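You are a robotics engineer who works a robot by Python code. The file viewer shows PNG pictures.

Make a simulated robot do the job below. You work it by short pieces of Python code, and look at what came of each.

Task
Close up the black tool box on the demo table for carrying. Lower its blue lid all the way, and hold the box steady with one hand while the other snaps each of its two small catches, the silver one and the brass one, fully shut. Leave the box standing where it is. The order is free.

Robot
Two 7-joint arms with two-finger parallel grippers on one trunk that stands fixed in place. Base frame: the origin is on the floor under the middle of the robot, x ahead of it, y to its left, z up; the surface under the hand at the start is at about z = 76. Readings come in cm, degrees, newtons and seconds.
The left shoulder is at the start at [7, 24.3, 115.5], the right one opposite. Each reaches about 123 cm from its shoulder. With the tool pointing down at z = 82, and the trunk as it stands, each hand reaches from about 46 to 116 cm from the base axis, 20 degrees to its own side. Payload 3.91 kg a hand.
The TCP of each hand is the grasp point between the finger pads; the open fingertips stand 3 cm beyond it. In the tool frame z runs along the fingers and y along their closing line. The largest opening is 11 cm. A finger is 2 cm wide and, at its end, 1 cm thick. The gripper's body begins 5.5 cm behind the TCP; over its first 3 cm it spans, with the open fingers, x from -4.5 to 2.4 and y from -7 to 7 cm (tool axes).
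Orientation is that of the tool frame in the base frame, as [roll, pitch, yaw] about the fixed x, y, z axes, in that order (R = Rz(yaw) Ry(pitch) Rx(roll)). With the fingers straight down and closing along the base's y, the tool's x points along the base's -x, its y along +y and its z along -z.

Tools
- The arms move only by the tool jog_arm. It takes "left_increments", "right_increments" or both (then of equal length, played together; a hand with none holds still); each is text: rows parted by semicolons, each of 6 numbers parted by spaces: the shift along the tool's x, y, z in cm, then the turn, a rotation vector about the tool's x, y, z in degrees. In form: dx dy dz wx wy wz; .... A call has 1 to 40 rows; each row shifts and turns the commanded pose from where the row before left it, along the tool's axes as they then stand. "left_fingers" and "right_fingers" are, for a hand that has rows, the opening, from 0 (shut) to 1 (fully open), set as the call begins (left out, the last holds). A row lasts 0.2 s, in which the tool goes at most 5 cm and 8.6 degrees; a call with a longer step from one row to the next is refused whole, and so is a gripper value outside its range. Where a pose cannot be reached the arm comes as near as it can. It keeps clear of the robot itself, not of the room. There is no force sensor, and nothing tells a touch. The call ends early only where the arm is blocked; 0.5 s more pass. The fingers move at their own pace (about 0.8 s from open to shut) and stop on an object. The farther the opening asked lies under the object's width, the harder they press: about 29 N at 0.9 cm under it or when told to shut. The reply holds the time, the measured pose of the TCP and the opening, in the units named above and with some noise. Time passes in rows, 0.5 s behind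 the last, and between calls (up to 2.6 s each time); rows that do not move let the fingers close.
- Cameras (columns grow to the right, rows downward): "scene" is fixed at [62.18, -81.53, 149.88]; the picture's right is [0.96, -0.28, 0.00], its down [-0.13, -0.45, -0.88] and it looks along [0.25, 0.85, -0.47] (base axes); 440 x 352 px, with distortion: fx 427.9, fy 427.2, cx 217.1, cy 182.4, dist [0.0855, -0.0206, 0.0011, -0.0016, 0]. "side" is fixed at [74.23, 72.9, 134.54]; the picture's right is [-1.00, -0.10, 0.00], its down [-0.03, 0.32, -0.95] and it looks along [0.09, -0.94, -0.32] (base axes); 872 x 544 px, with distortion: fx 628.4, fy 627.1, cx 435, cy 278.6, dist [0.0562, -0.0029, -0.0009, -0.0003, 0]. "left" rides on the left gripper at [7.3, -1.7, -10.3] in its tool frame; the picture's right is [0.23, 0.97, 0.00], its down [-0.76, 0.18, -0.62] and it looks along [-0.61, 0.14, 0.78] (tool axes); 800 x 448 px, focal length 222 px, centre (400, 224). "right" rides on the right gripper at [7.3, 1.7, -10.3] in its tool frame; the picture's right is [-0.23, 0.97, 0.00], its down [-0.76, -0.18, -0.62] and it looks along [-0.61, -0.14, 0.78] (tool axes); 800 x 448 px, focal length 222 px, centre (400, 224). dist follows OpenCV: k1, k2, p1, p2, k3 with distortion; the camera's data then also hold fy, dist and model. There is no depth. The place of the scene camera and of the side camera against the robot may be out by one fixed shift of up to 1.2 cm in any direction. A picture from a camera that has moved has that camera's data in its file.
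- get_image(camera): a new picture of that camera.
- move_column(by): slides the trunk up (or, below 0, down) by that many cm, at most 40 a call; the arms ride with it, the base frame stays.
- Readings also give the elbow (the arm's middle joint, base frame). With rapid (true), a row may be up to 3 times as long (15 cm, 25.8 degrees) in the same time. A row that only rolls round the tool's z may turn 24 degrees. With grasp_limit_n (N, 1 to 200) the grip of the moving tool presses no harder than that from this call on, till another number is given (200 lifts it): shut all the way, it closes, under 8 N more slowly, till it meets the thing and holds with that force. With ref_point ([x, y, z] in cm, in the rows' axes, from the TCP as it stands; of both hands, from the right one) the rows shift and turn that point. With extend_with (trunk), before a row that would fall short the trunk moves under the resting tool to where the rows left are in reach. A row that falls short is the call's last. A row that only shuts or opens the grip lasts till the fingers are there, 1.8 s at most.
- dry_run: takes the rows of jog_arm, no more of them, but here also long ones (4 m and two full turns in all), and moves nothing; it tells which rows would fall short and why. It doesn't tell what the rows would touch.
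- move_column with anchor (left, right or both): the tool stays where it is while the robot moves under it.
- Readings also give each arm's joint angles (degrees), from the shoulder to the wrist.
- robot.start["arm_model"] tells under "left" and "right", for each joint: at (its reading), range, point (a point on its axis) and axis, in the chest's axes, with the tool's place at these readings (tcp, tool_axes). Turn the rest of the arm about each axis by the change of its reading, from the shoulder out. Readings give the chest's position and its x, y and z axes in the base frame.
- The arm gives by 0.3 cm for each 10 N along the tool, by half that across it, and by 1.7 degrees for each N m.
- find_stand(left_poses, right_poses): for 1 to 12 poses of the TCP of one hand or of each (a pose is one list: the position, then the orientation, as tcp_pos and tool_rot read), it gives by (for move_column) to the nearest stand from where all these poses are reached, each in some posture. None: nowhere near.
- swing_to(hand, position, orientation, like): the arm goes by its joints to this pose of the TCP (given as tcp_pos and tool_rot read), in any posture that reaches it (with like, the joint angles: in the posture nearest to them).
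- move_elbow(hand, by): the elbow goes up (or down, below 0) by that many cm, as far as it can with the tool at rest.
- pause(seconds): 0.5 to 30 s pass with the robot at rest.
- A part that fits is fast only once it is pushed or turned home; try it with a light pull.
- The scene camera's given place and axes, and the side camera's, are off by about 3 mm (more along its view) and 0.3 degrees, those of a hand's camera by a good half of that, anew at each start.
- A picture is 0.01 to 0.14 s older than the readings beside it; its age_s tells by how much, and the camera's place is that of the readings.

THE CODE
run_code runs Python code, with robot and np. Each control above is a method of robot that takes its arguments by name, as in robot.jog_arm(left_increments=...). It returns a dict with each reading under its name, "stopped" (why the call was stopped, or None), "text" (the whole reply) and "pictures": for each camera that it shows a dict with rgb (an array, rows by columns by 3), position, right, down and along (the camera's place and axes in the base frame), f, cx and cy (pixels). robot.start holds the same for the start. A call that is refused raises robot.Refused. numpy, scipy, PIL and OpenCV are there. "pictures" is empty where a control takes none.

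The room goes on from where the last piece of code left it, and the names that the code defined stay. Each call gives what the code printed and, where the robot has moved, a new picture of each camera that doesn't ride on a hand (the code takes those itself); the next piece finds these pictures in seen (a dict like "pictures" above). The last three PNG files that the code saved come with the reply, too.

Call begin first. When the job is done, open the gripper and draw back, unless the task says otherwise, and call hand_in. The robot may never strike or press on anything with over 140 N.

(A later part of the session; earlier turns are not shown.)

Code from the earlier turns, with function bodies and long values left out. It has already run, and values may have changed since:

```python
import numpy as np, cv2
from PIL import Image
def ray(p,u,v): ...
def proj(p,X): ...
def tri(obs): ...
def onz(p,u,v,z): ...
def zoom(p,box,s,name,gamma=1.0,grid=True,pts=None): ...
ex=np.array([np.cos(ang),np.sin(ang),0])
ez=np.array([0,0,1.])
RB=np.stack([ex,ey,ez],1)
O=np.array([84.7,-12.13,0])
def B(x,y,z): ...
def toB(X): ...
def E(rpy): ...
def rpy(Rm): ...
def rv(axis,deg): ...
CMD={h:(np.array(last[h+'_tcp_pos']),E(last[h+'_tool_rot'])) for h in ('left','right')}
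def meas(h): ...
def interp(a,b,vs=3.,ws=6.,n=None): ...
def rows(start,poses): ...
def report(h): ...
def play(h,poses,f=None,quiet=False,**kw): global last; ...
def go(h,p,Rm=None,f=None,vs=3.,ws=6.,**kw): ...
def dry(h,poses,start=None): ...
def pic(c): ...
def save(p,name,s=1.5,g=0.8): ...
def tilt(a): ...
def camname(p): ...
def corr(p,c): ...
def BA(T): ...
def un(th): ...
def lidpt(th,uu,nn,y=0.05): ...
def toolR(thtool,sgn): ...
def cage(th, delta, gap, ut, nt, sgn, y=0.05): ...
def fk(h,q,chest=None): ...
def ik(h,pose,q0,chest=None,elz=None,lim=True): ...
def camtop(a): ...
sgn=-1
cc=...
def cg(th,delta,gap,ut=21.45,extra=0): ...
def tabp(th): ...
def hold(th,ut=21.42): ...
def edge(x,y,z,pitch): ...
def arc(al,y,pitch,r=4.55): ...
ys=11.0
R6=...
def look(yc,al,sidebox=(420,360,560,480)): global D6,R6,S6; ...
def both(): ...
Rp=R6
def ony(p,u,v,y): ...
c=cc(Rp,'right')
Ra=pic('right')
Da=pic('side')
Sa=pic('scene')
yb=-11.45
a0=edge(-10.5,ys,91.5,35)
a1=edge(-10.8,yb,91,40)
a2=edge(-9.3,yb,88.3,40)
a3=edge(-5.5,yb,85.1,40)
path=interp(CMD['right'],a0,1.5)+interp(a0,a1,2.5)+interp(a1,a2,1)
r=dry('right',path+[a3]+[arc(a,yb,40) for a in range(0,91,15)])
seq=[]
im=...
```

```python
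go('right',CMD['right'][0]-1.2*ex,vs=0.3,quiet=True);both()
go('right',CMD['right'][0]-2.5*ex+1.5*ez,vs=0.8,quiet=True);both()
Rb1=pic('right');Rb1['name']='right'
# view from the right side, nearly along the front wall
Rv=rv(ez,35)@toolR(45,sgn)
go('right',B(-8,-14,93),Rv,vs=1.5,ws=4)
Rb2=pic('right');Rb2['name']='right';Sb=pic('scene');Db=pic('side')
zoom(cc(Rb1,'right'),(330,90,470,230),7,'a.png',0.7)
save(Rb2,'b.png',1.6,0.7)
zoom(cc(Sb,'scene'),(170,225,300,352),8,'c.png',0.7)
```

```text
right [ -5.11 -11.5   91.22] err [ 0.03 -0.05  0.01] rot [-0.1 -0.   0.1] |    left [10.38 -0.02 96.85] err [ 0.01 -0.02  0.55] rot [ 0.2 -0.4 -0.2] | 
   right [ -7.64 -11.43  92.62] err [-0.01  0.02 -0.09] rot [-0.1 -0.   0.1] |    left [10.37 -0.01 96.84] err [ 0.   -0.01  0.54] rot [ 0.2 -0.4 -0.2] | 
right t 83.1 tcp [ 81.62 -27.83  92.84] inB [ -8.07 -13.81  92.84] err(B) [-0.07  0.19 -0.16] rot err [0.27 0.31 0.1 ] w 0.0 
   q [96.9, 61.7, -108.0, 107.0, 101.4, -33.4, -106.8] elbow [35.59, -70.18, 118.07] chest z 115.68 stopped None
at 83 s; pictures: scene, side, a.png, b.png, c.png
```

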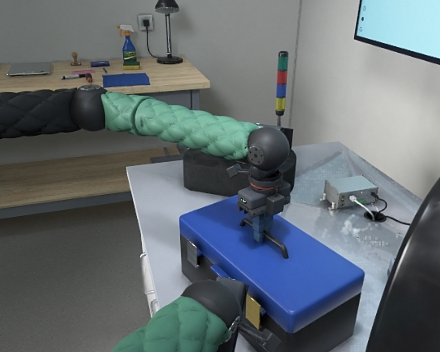

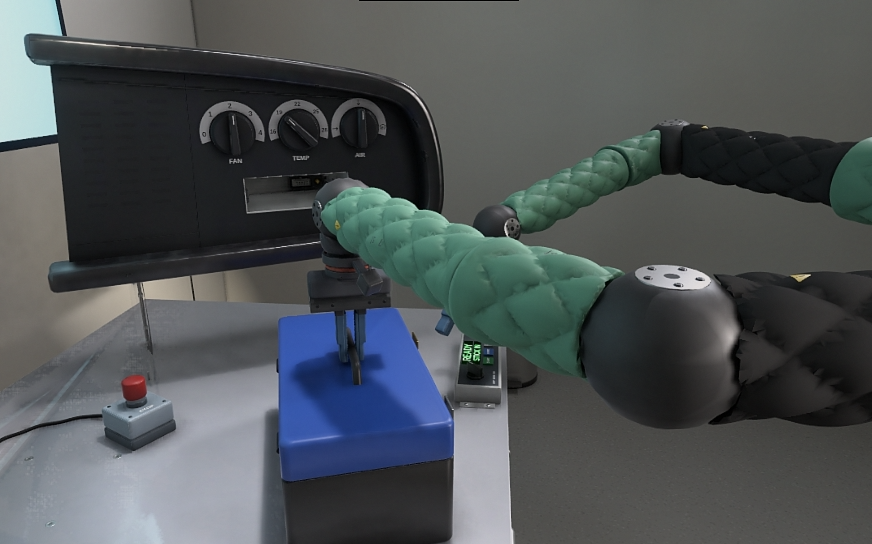

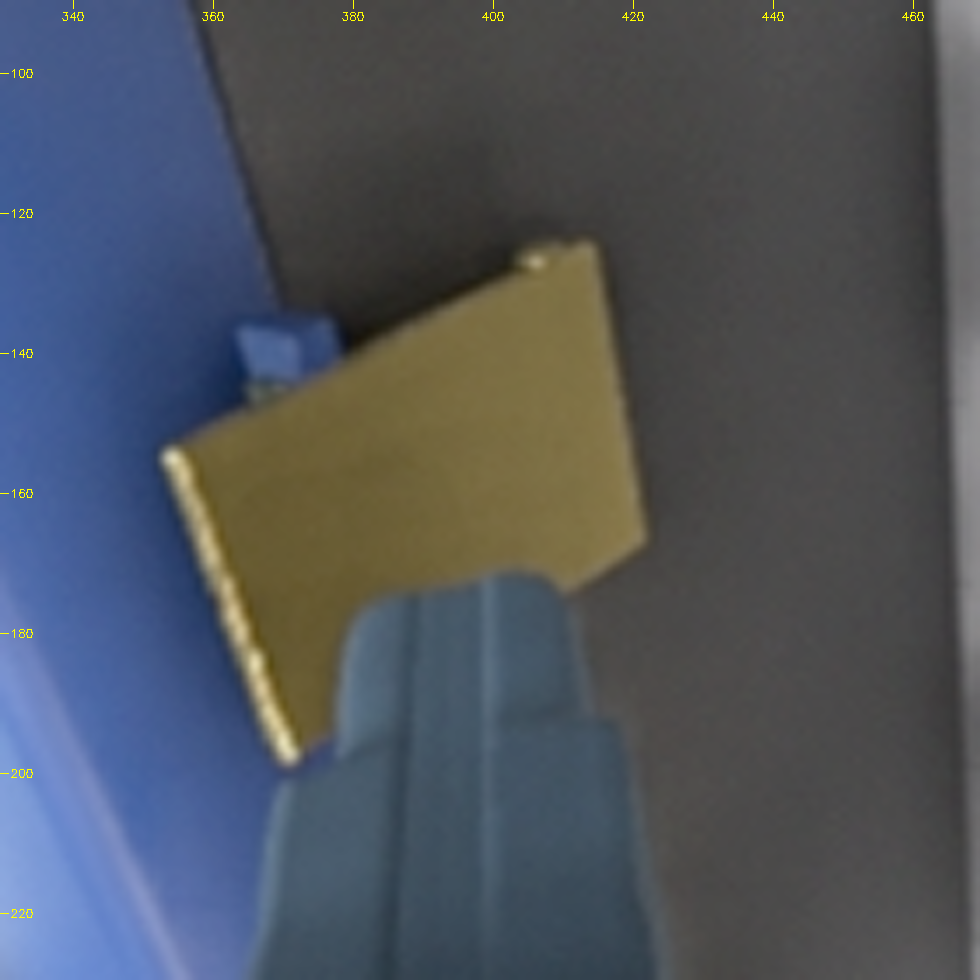

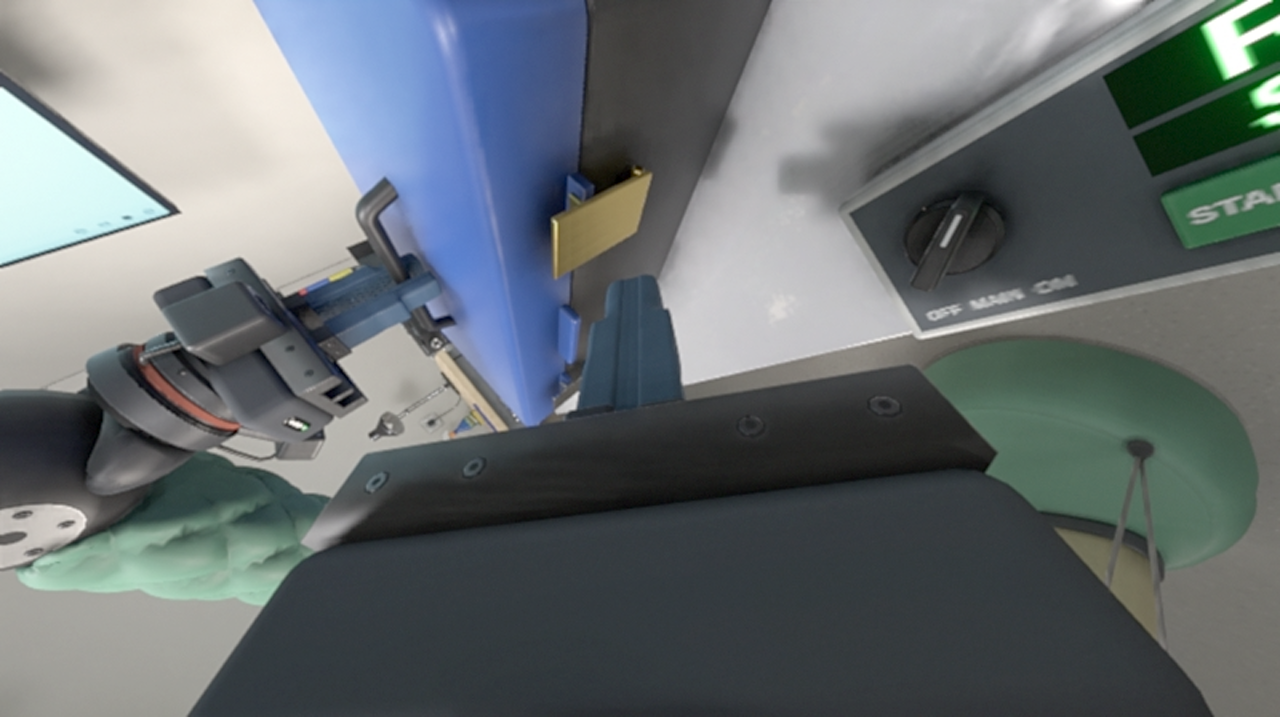

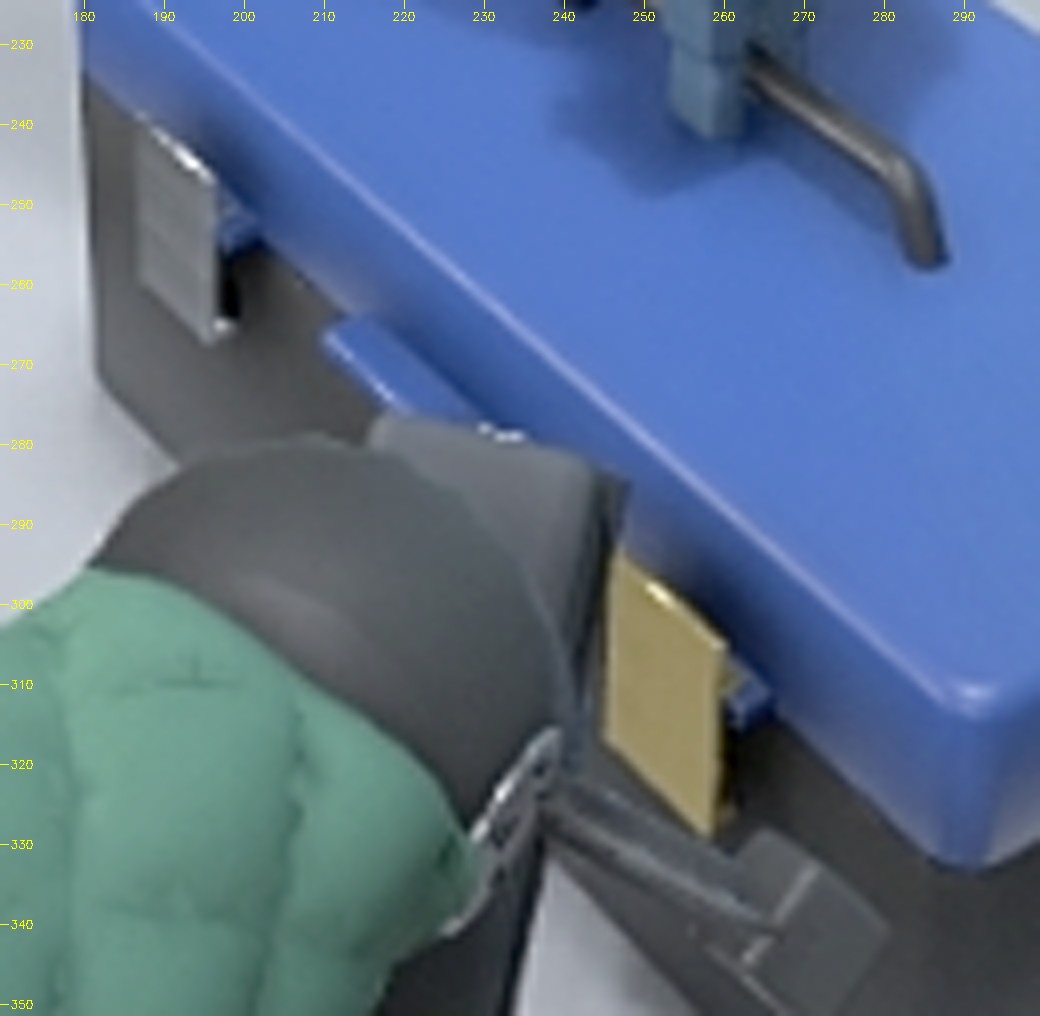

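```python
zoom(cc(Rb2,'right'),(330,90,430,190),10,'a.png',0.7)
go('right',B(-8.5,8.45,93),Rv,vs=2,ws=4)
go('right',B(-8,8.45,93),Rv,vs=2,ws=4,quiet=True);both()
Ra2=pic('right');Ra2['name']='right'
zoom(cc(Ra2,'right'),(330,90,430,190),10,'b.png',0.7)
```

```text
right t 85.9 tcp [73.8  -6.81 93.05] inB [-8.54  8.61 93.05] err(B) [-0.04  0.16  0.05] rot err [0.11 0.2  0.  ] w 0.0 
   q [95.6, 48.2, -107.3, 119.5, 65.3, -34.8, -60.3] elbow [45.41, -62.22, 118.74] chest z 116.25 stopped None
   right [-8.12  8.52 92.97] err [-0.12  0.07 -0.03] rot [0.19 0.25 0.  ] |    left [10.34 -0.02 96.84] err [-0.03 -0.02  0.54] rot [ 0.3 -0.4 -0.2] |
at 87 s; pictures: scene, side, a.png, b.png
```

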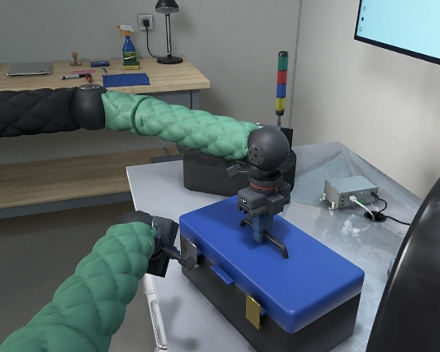

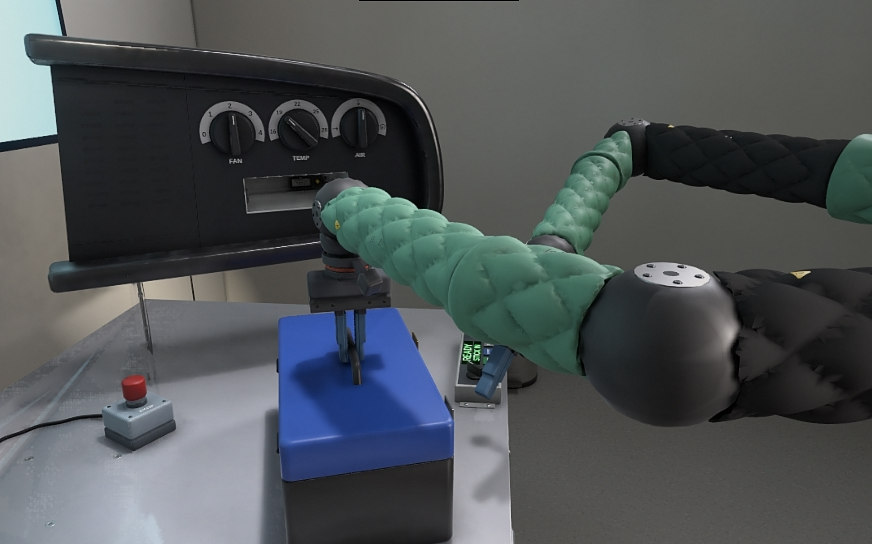

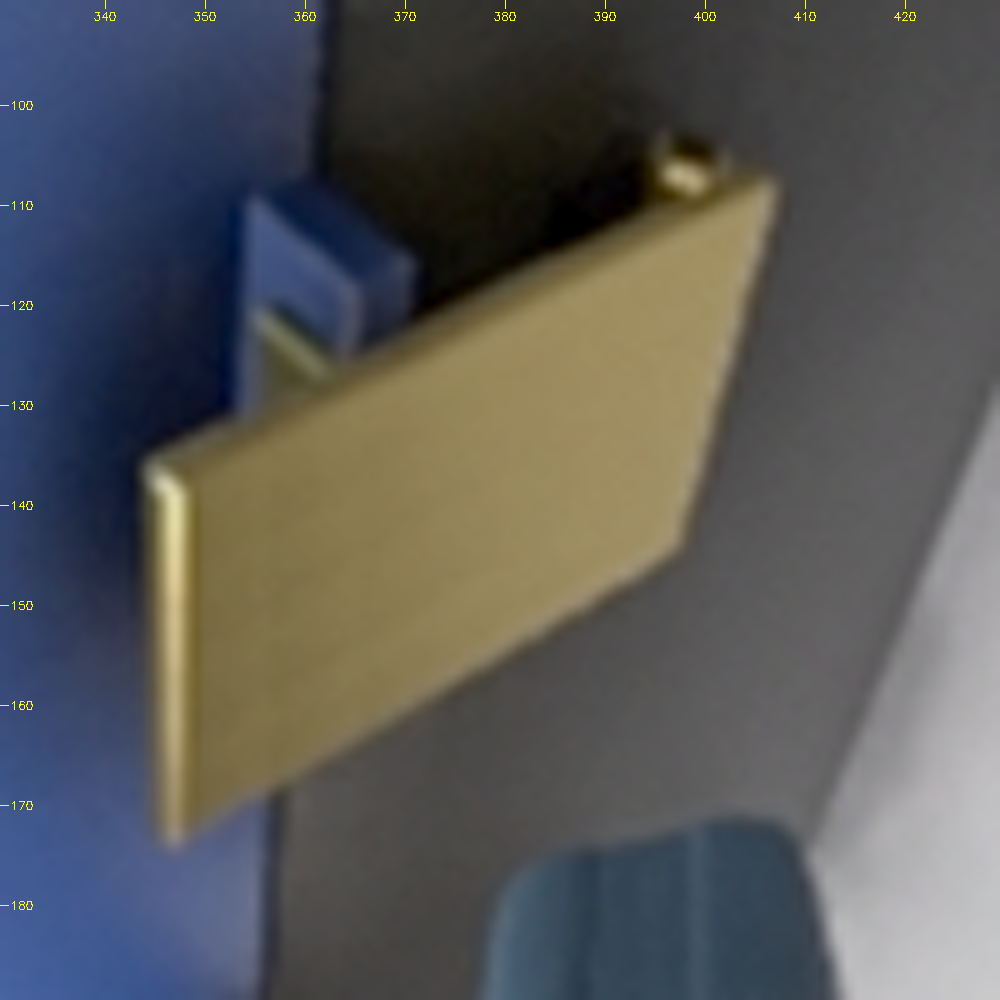

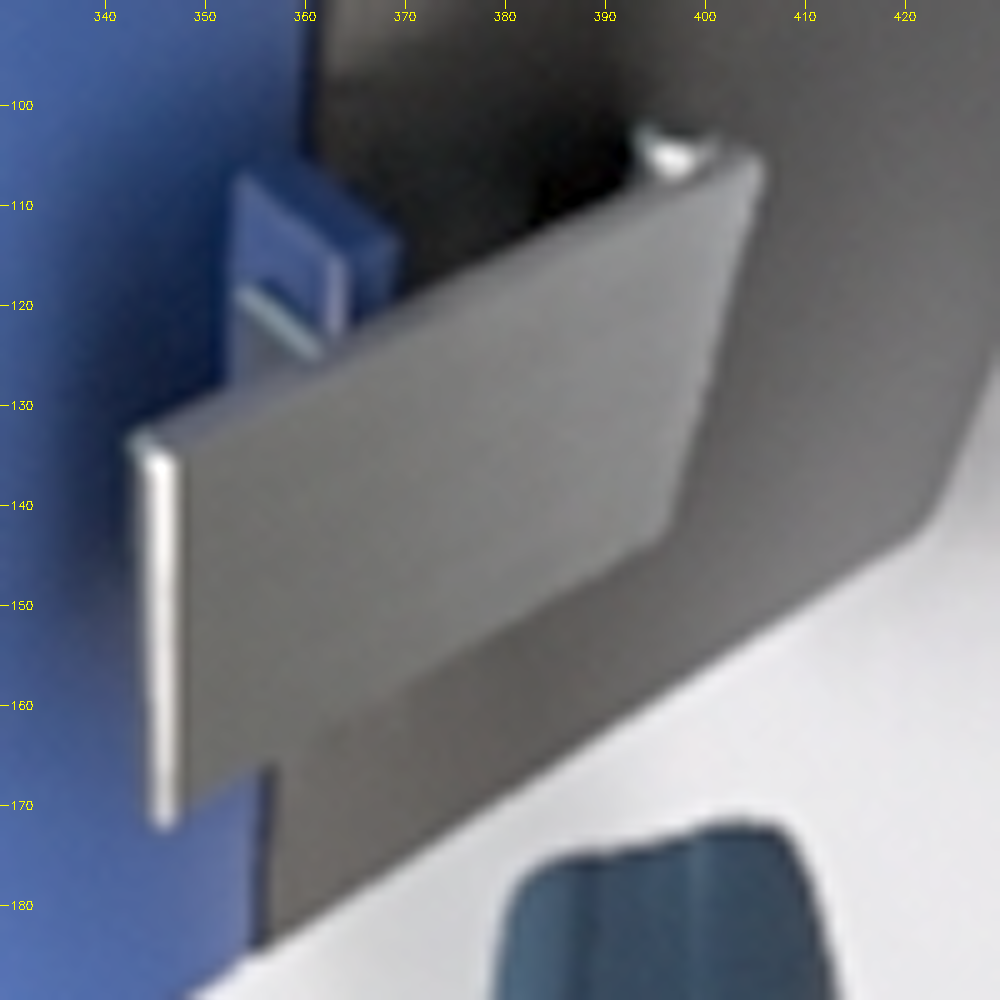

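```python
c1,c2,c3,c4=[cc(p,'right') for p in (Rb1,Rb2,Ra,Ra2)]
for n,top,bot in [('brass',[(c1,354.7,154.5),(c2,347.3,138)],[(c1,414.7,124.5),(c2,407.3,108)]),
                  ('silver',[(c3,358.7,156.3),(c4,346.2,135.5)],[(c3,424,126),(c4,406,106)])]:
    t,e1=tri(top);b,e2=tri(bot);d=toB(t)-toB(b)
    print(n,toB(t),toB(b),e1,e2,'tilt inward deg',np.degrees(np.arctan2(d[0],d[2])))
go('right',B(-13,5,98),toolR(45,sgn),vs=2,ws=4)
go('right',B(-18,-10,108),toolR(50,sgn),f=1,vs=2.5,ws=4)
# unload and release the left hand
go('left',B(10.37,0,96.87),vs=0.15)
play('left',[CMD['left']]*3,f=5/11)
go('left',B(10.37,0,108),vs=1.5)
```

```text
brass [ -1.75 -13.32  91.41] [ -1.72 -13.3   85.31] [0.01, 0.01] [0.02, 0.02] tilt inward deg -0.28178025039946764
silver [-1.23  9.48 91.28] [-1.2   9.51 85.11] [0.0, 0.0] [0.04, 0.04] tilt inward deg -0.2785834424783926
right t 88.8 tcp [ 70.6  -11.65  98.14] inB [-13.16   5.09  98.14] err(B) [-0.16  0.09  0.14] rot err [-0.  -0.1 -0.2] w 0.0 
   q [95.5, 50.8, -100.3, 130.4, 45.1, -64.4, -16.9] elbow [43.79, -64.13, 118.17] chest z 115.23 stopped None
right t 91.6 tcp [ 70.89 -27.39 108.04] inB [-18.06  -9.87 108.04] err(B) [-0.06  0.13  0.04] rot err [-0.1 -0.1  0. ] w 11.0 
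   q [105.0, 67.4, -97.4, 128.3, 69.1, -62.4, -41.8] elbow [30.25, -72.57, 121.15] chest z 115.55 stopped None
left t 92.7 tcp [94.44 -8.75 96.84] inB [10.31 -0.01 96.84] err(B) [-0.06 -0.01 -0.03] rot err [ 0.3 -0.2 -0.1] w 1.14 
   q [89.7, 9.9, -87.7, 64.0, 88.1, -91.5, -16.9] elbow [60.97, 29.76, 115.16] chest z 115.42 stopped None
left t 93.6 tcp [94.49 -8.66 96.94] inB [10.39  0.06 96.94] err(B) [0.02 0.06 0.07] rot err [ 0.   0.1 -0.1] w 4.97 
   q [89.6, 10.0, -87.5, 64.0, 88.3, -91.4, -16.9] elbow [61.02, 30.37, 115.45] chest z 115.43 stopped None
left t 95.6 tcp [ 94.34  -8.66 108.08] inB [ 10.24   0.11 108.08] err(B) [-0.13  0.11  0.08] rot err [ 0.  -0.  -0.1] w 4.97 
   q [94.5, 9.3, -83.6, 62.6, 90.4, -97.7, -17.3] elbow [60.72, 29.3, 120.77] chest z 116.07 stopped None
at 96 s; pictures: scene, side
```

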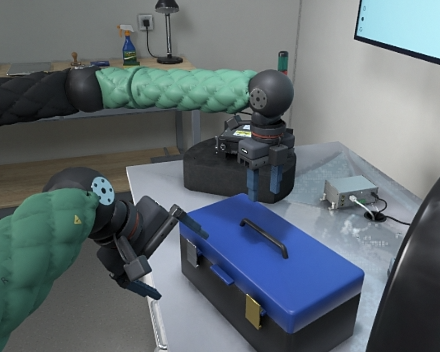

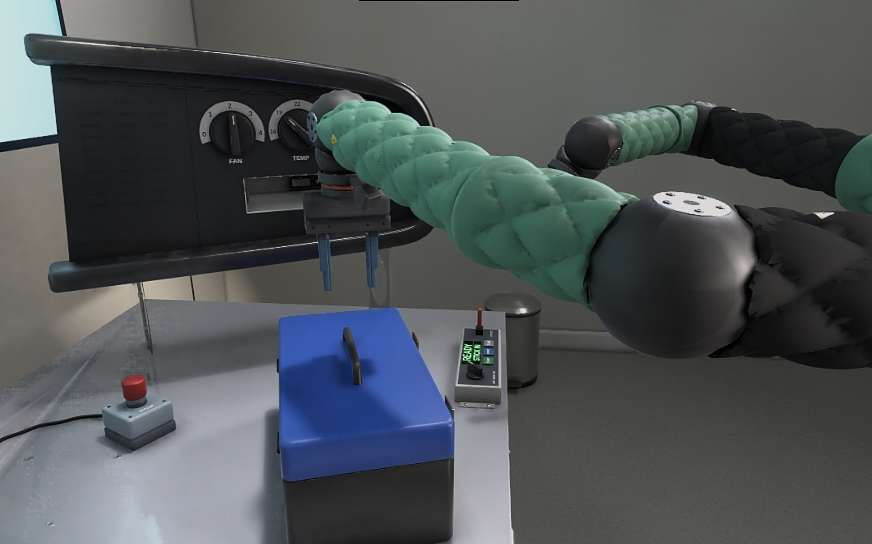

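```python
go('left',B(-5,25,122),toolR(80,1),f=1,vs=3,ws=5)
last=robot.pause(seconds=2)
Sf=pic('scene');Df=pic('side');Rf=pic('right');Lf=pic('left')
zoom(Sf,(160,180,380,352),5,'a.png',0.7)
zoom(Df,(260,280,520,544),4,'b.png',0.7)
save(Rf,'c.png',1.4,0.7)
```

```text
left t 98.4 tcp [ 71.64   9.72 121.87] inB [ -5.15  24.93 121.87] err(B) [-0.15 -0.07 -0.13] rot err [ 0.   0.3 -0.2] w 11.0 
   q [107.4, 37.6, -82.9, 107.7, 98.3, -102.2, -0.2] elbow [49.74, 54.23, 129.44] chest z 115.65 stopped None
at 100 s; pictures: scene, side, a.png, b.png, c.png
```

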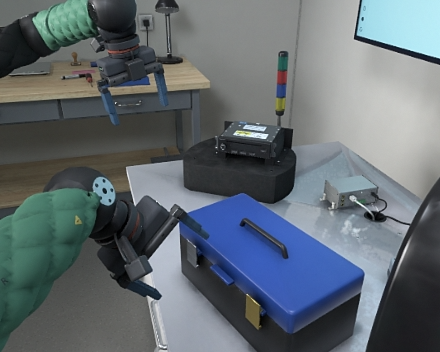

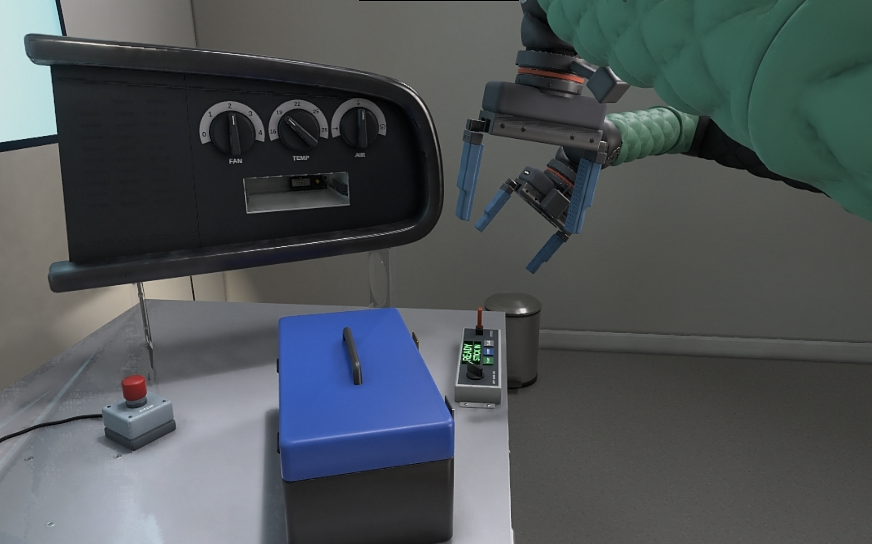

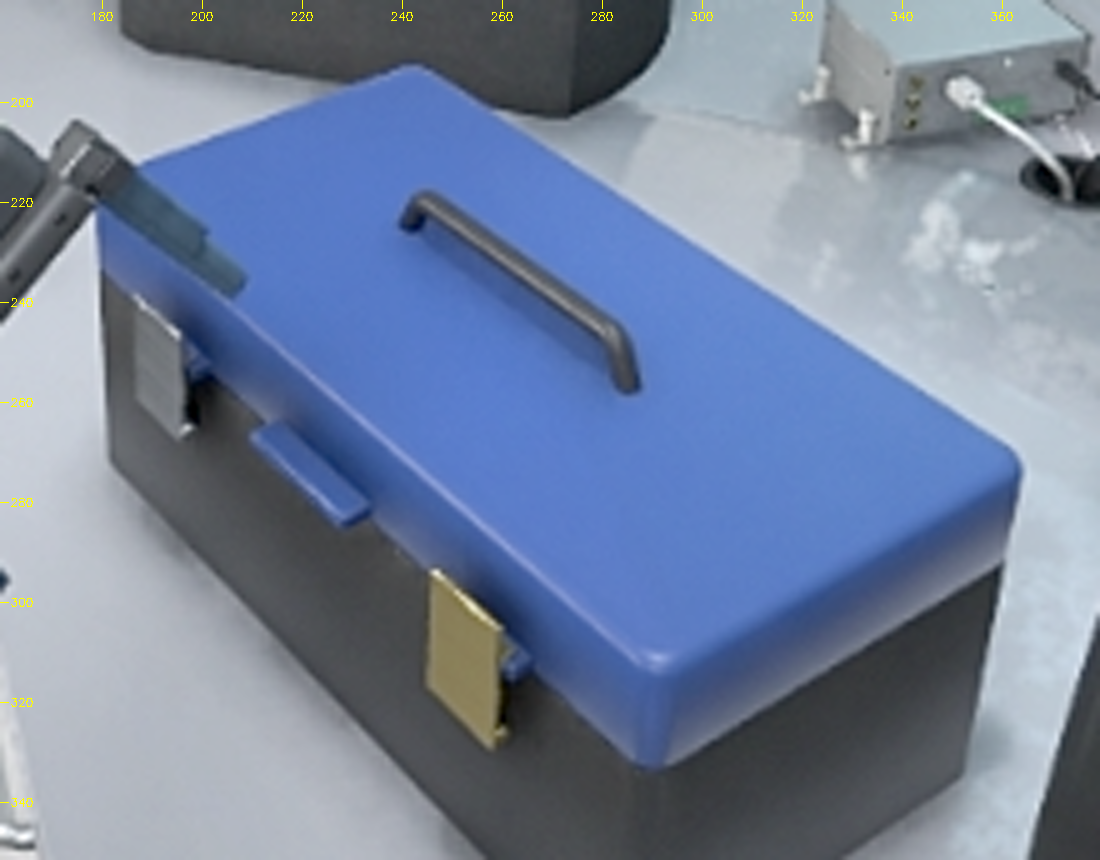

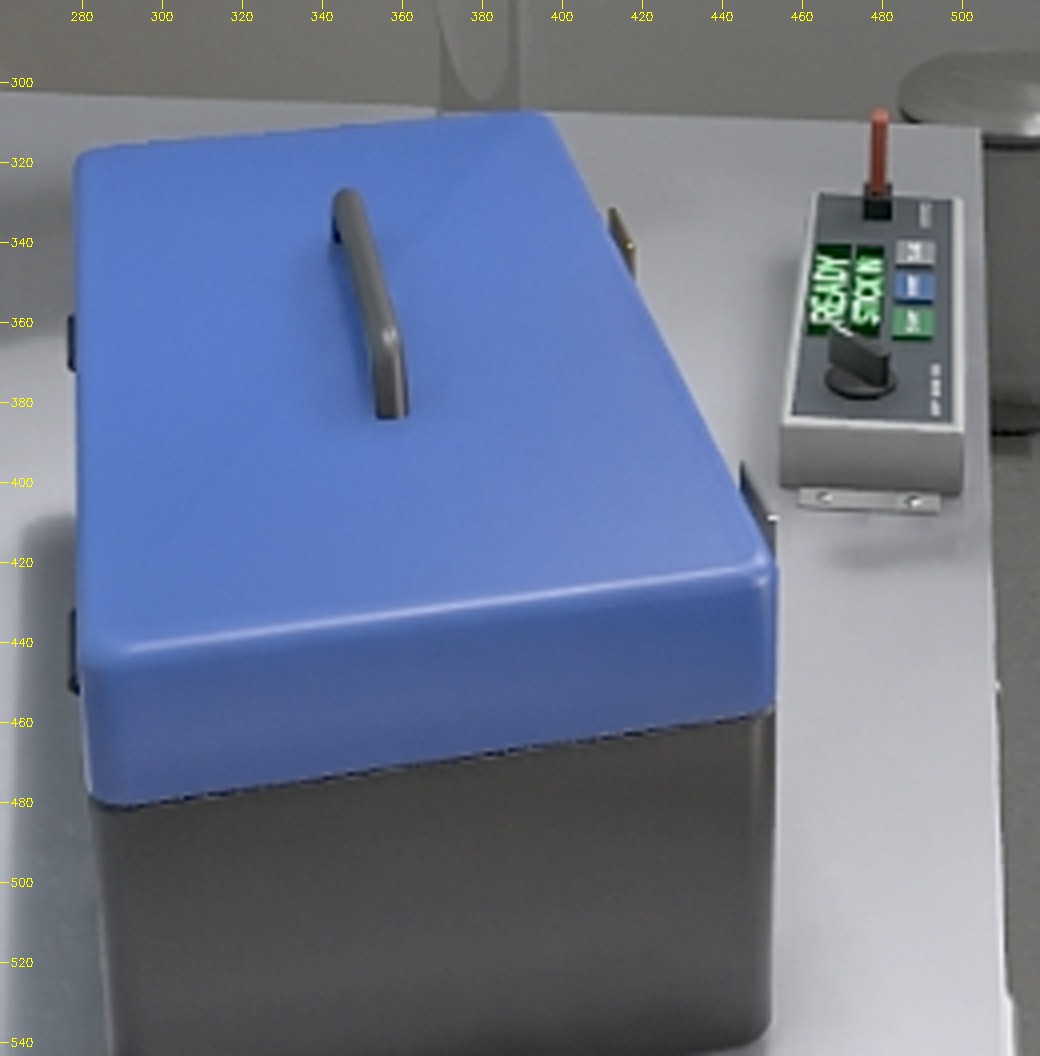

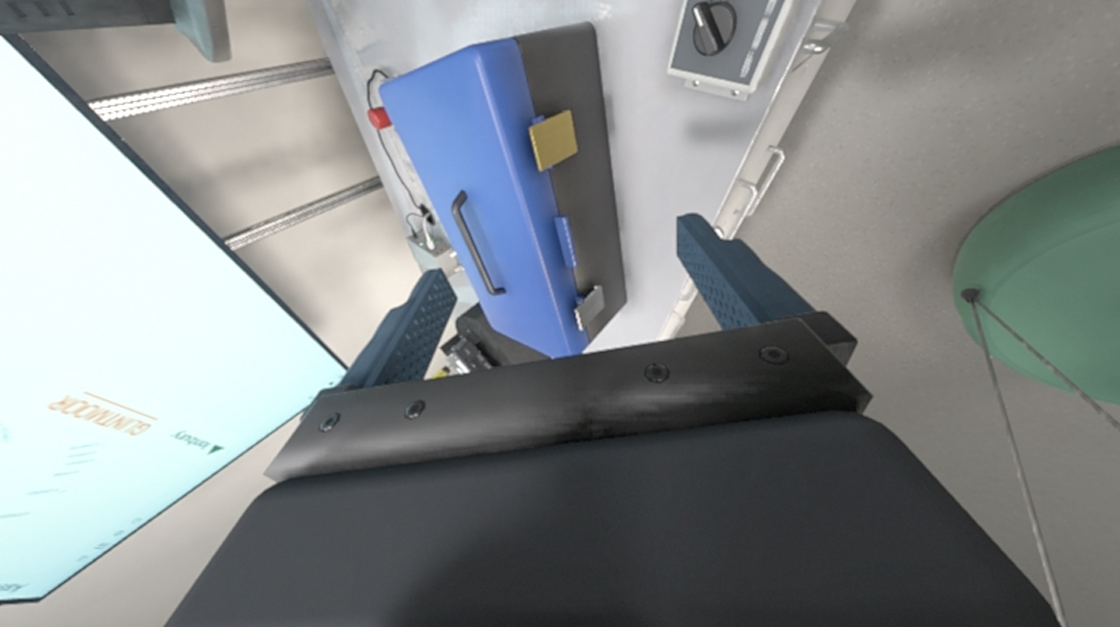

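Request:
hand_in()

```text
Handed in.
```

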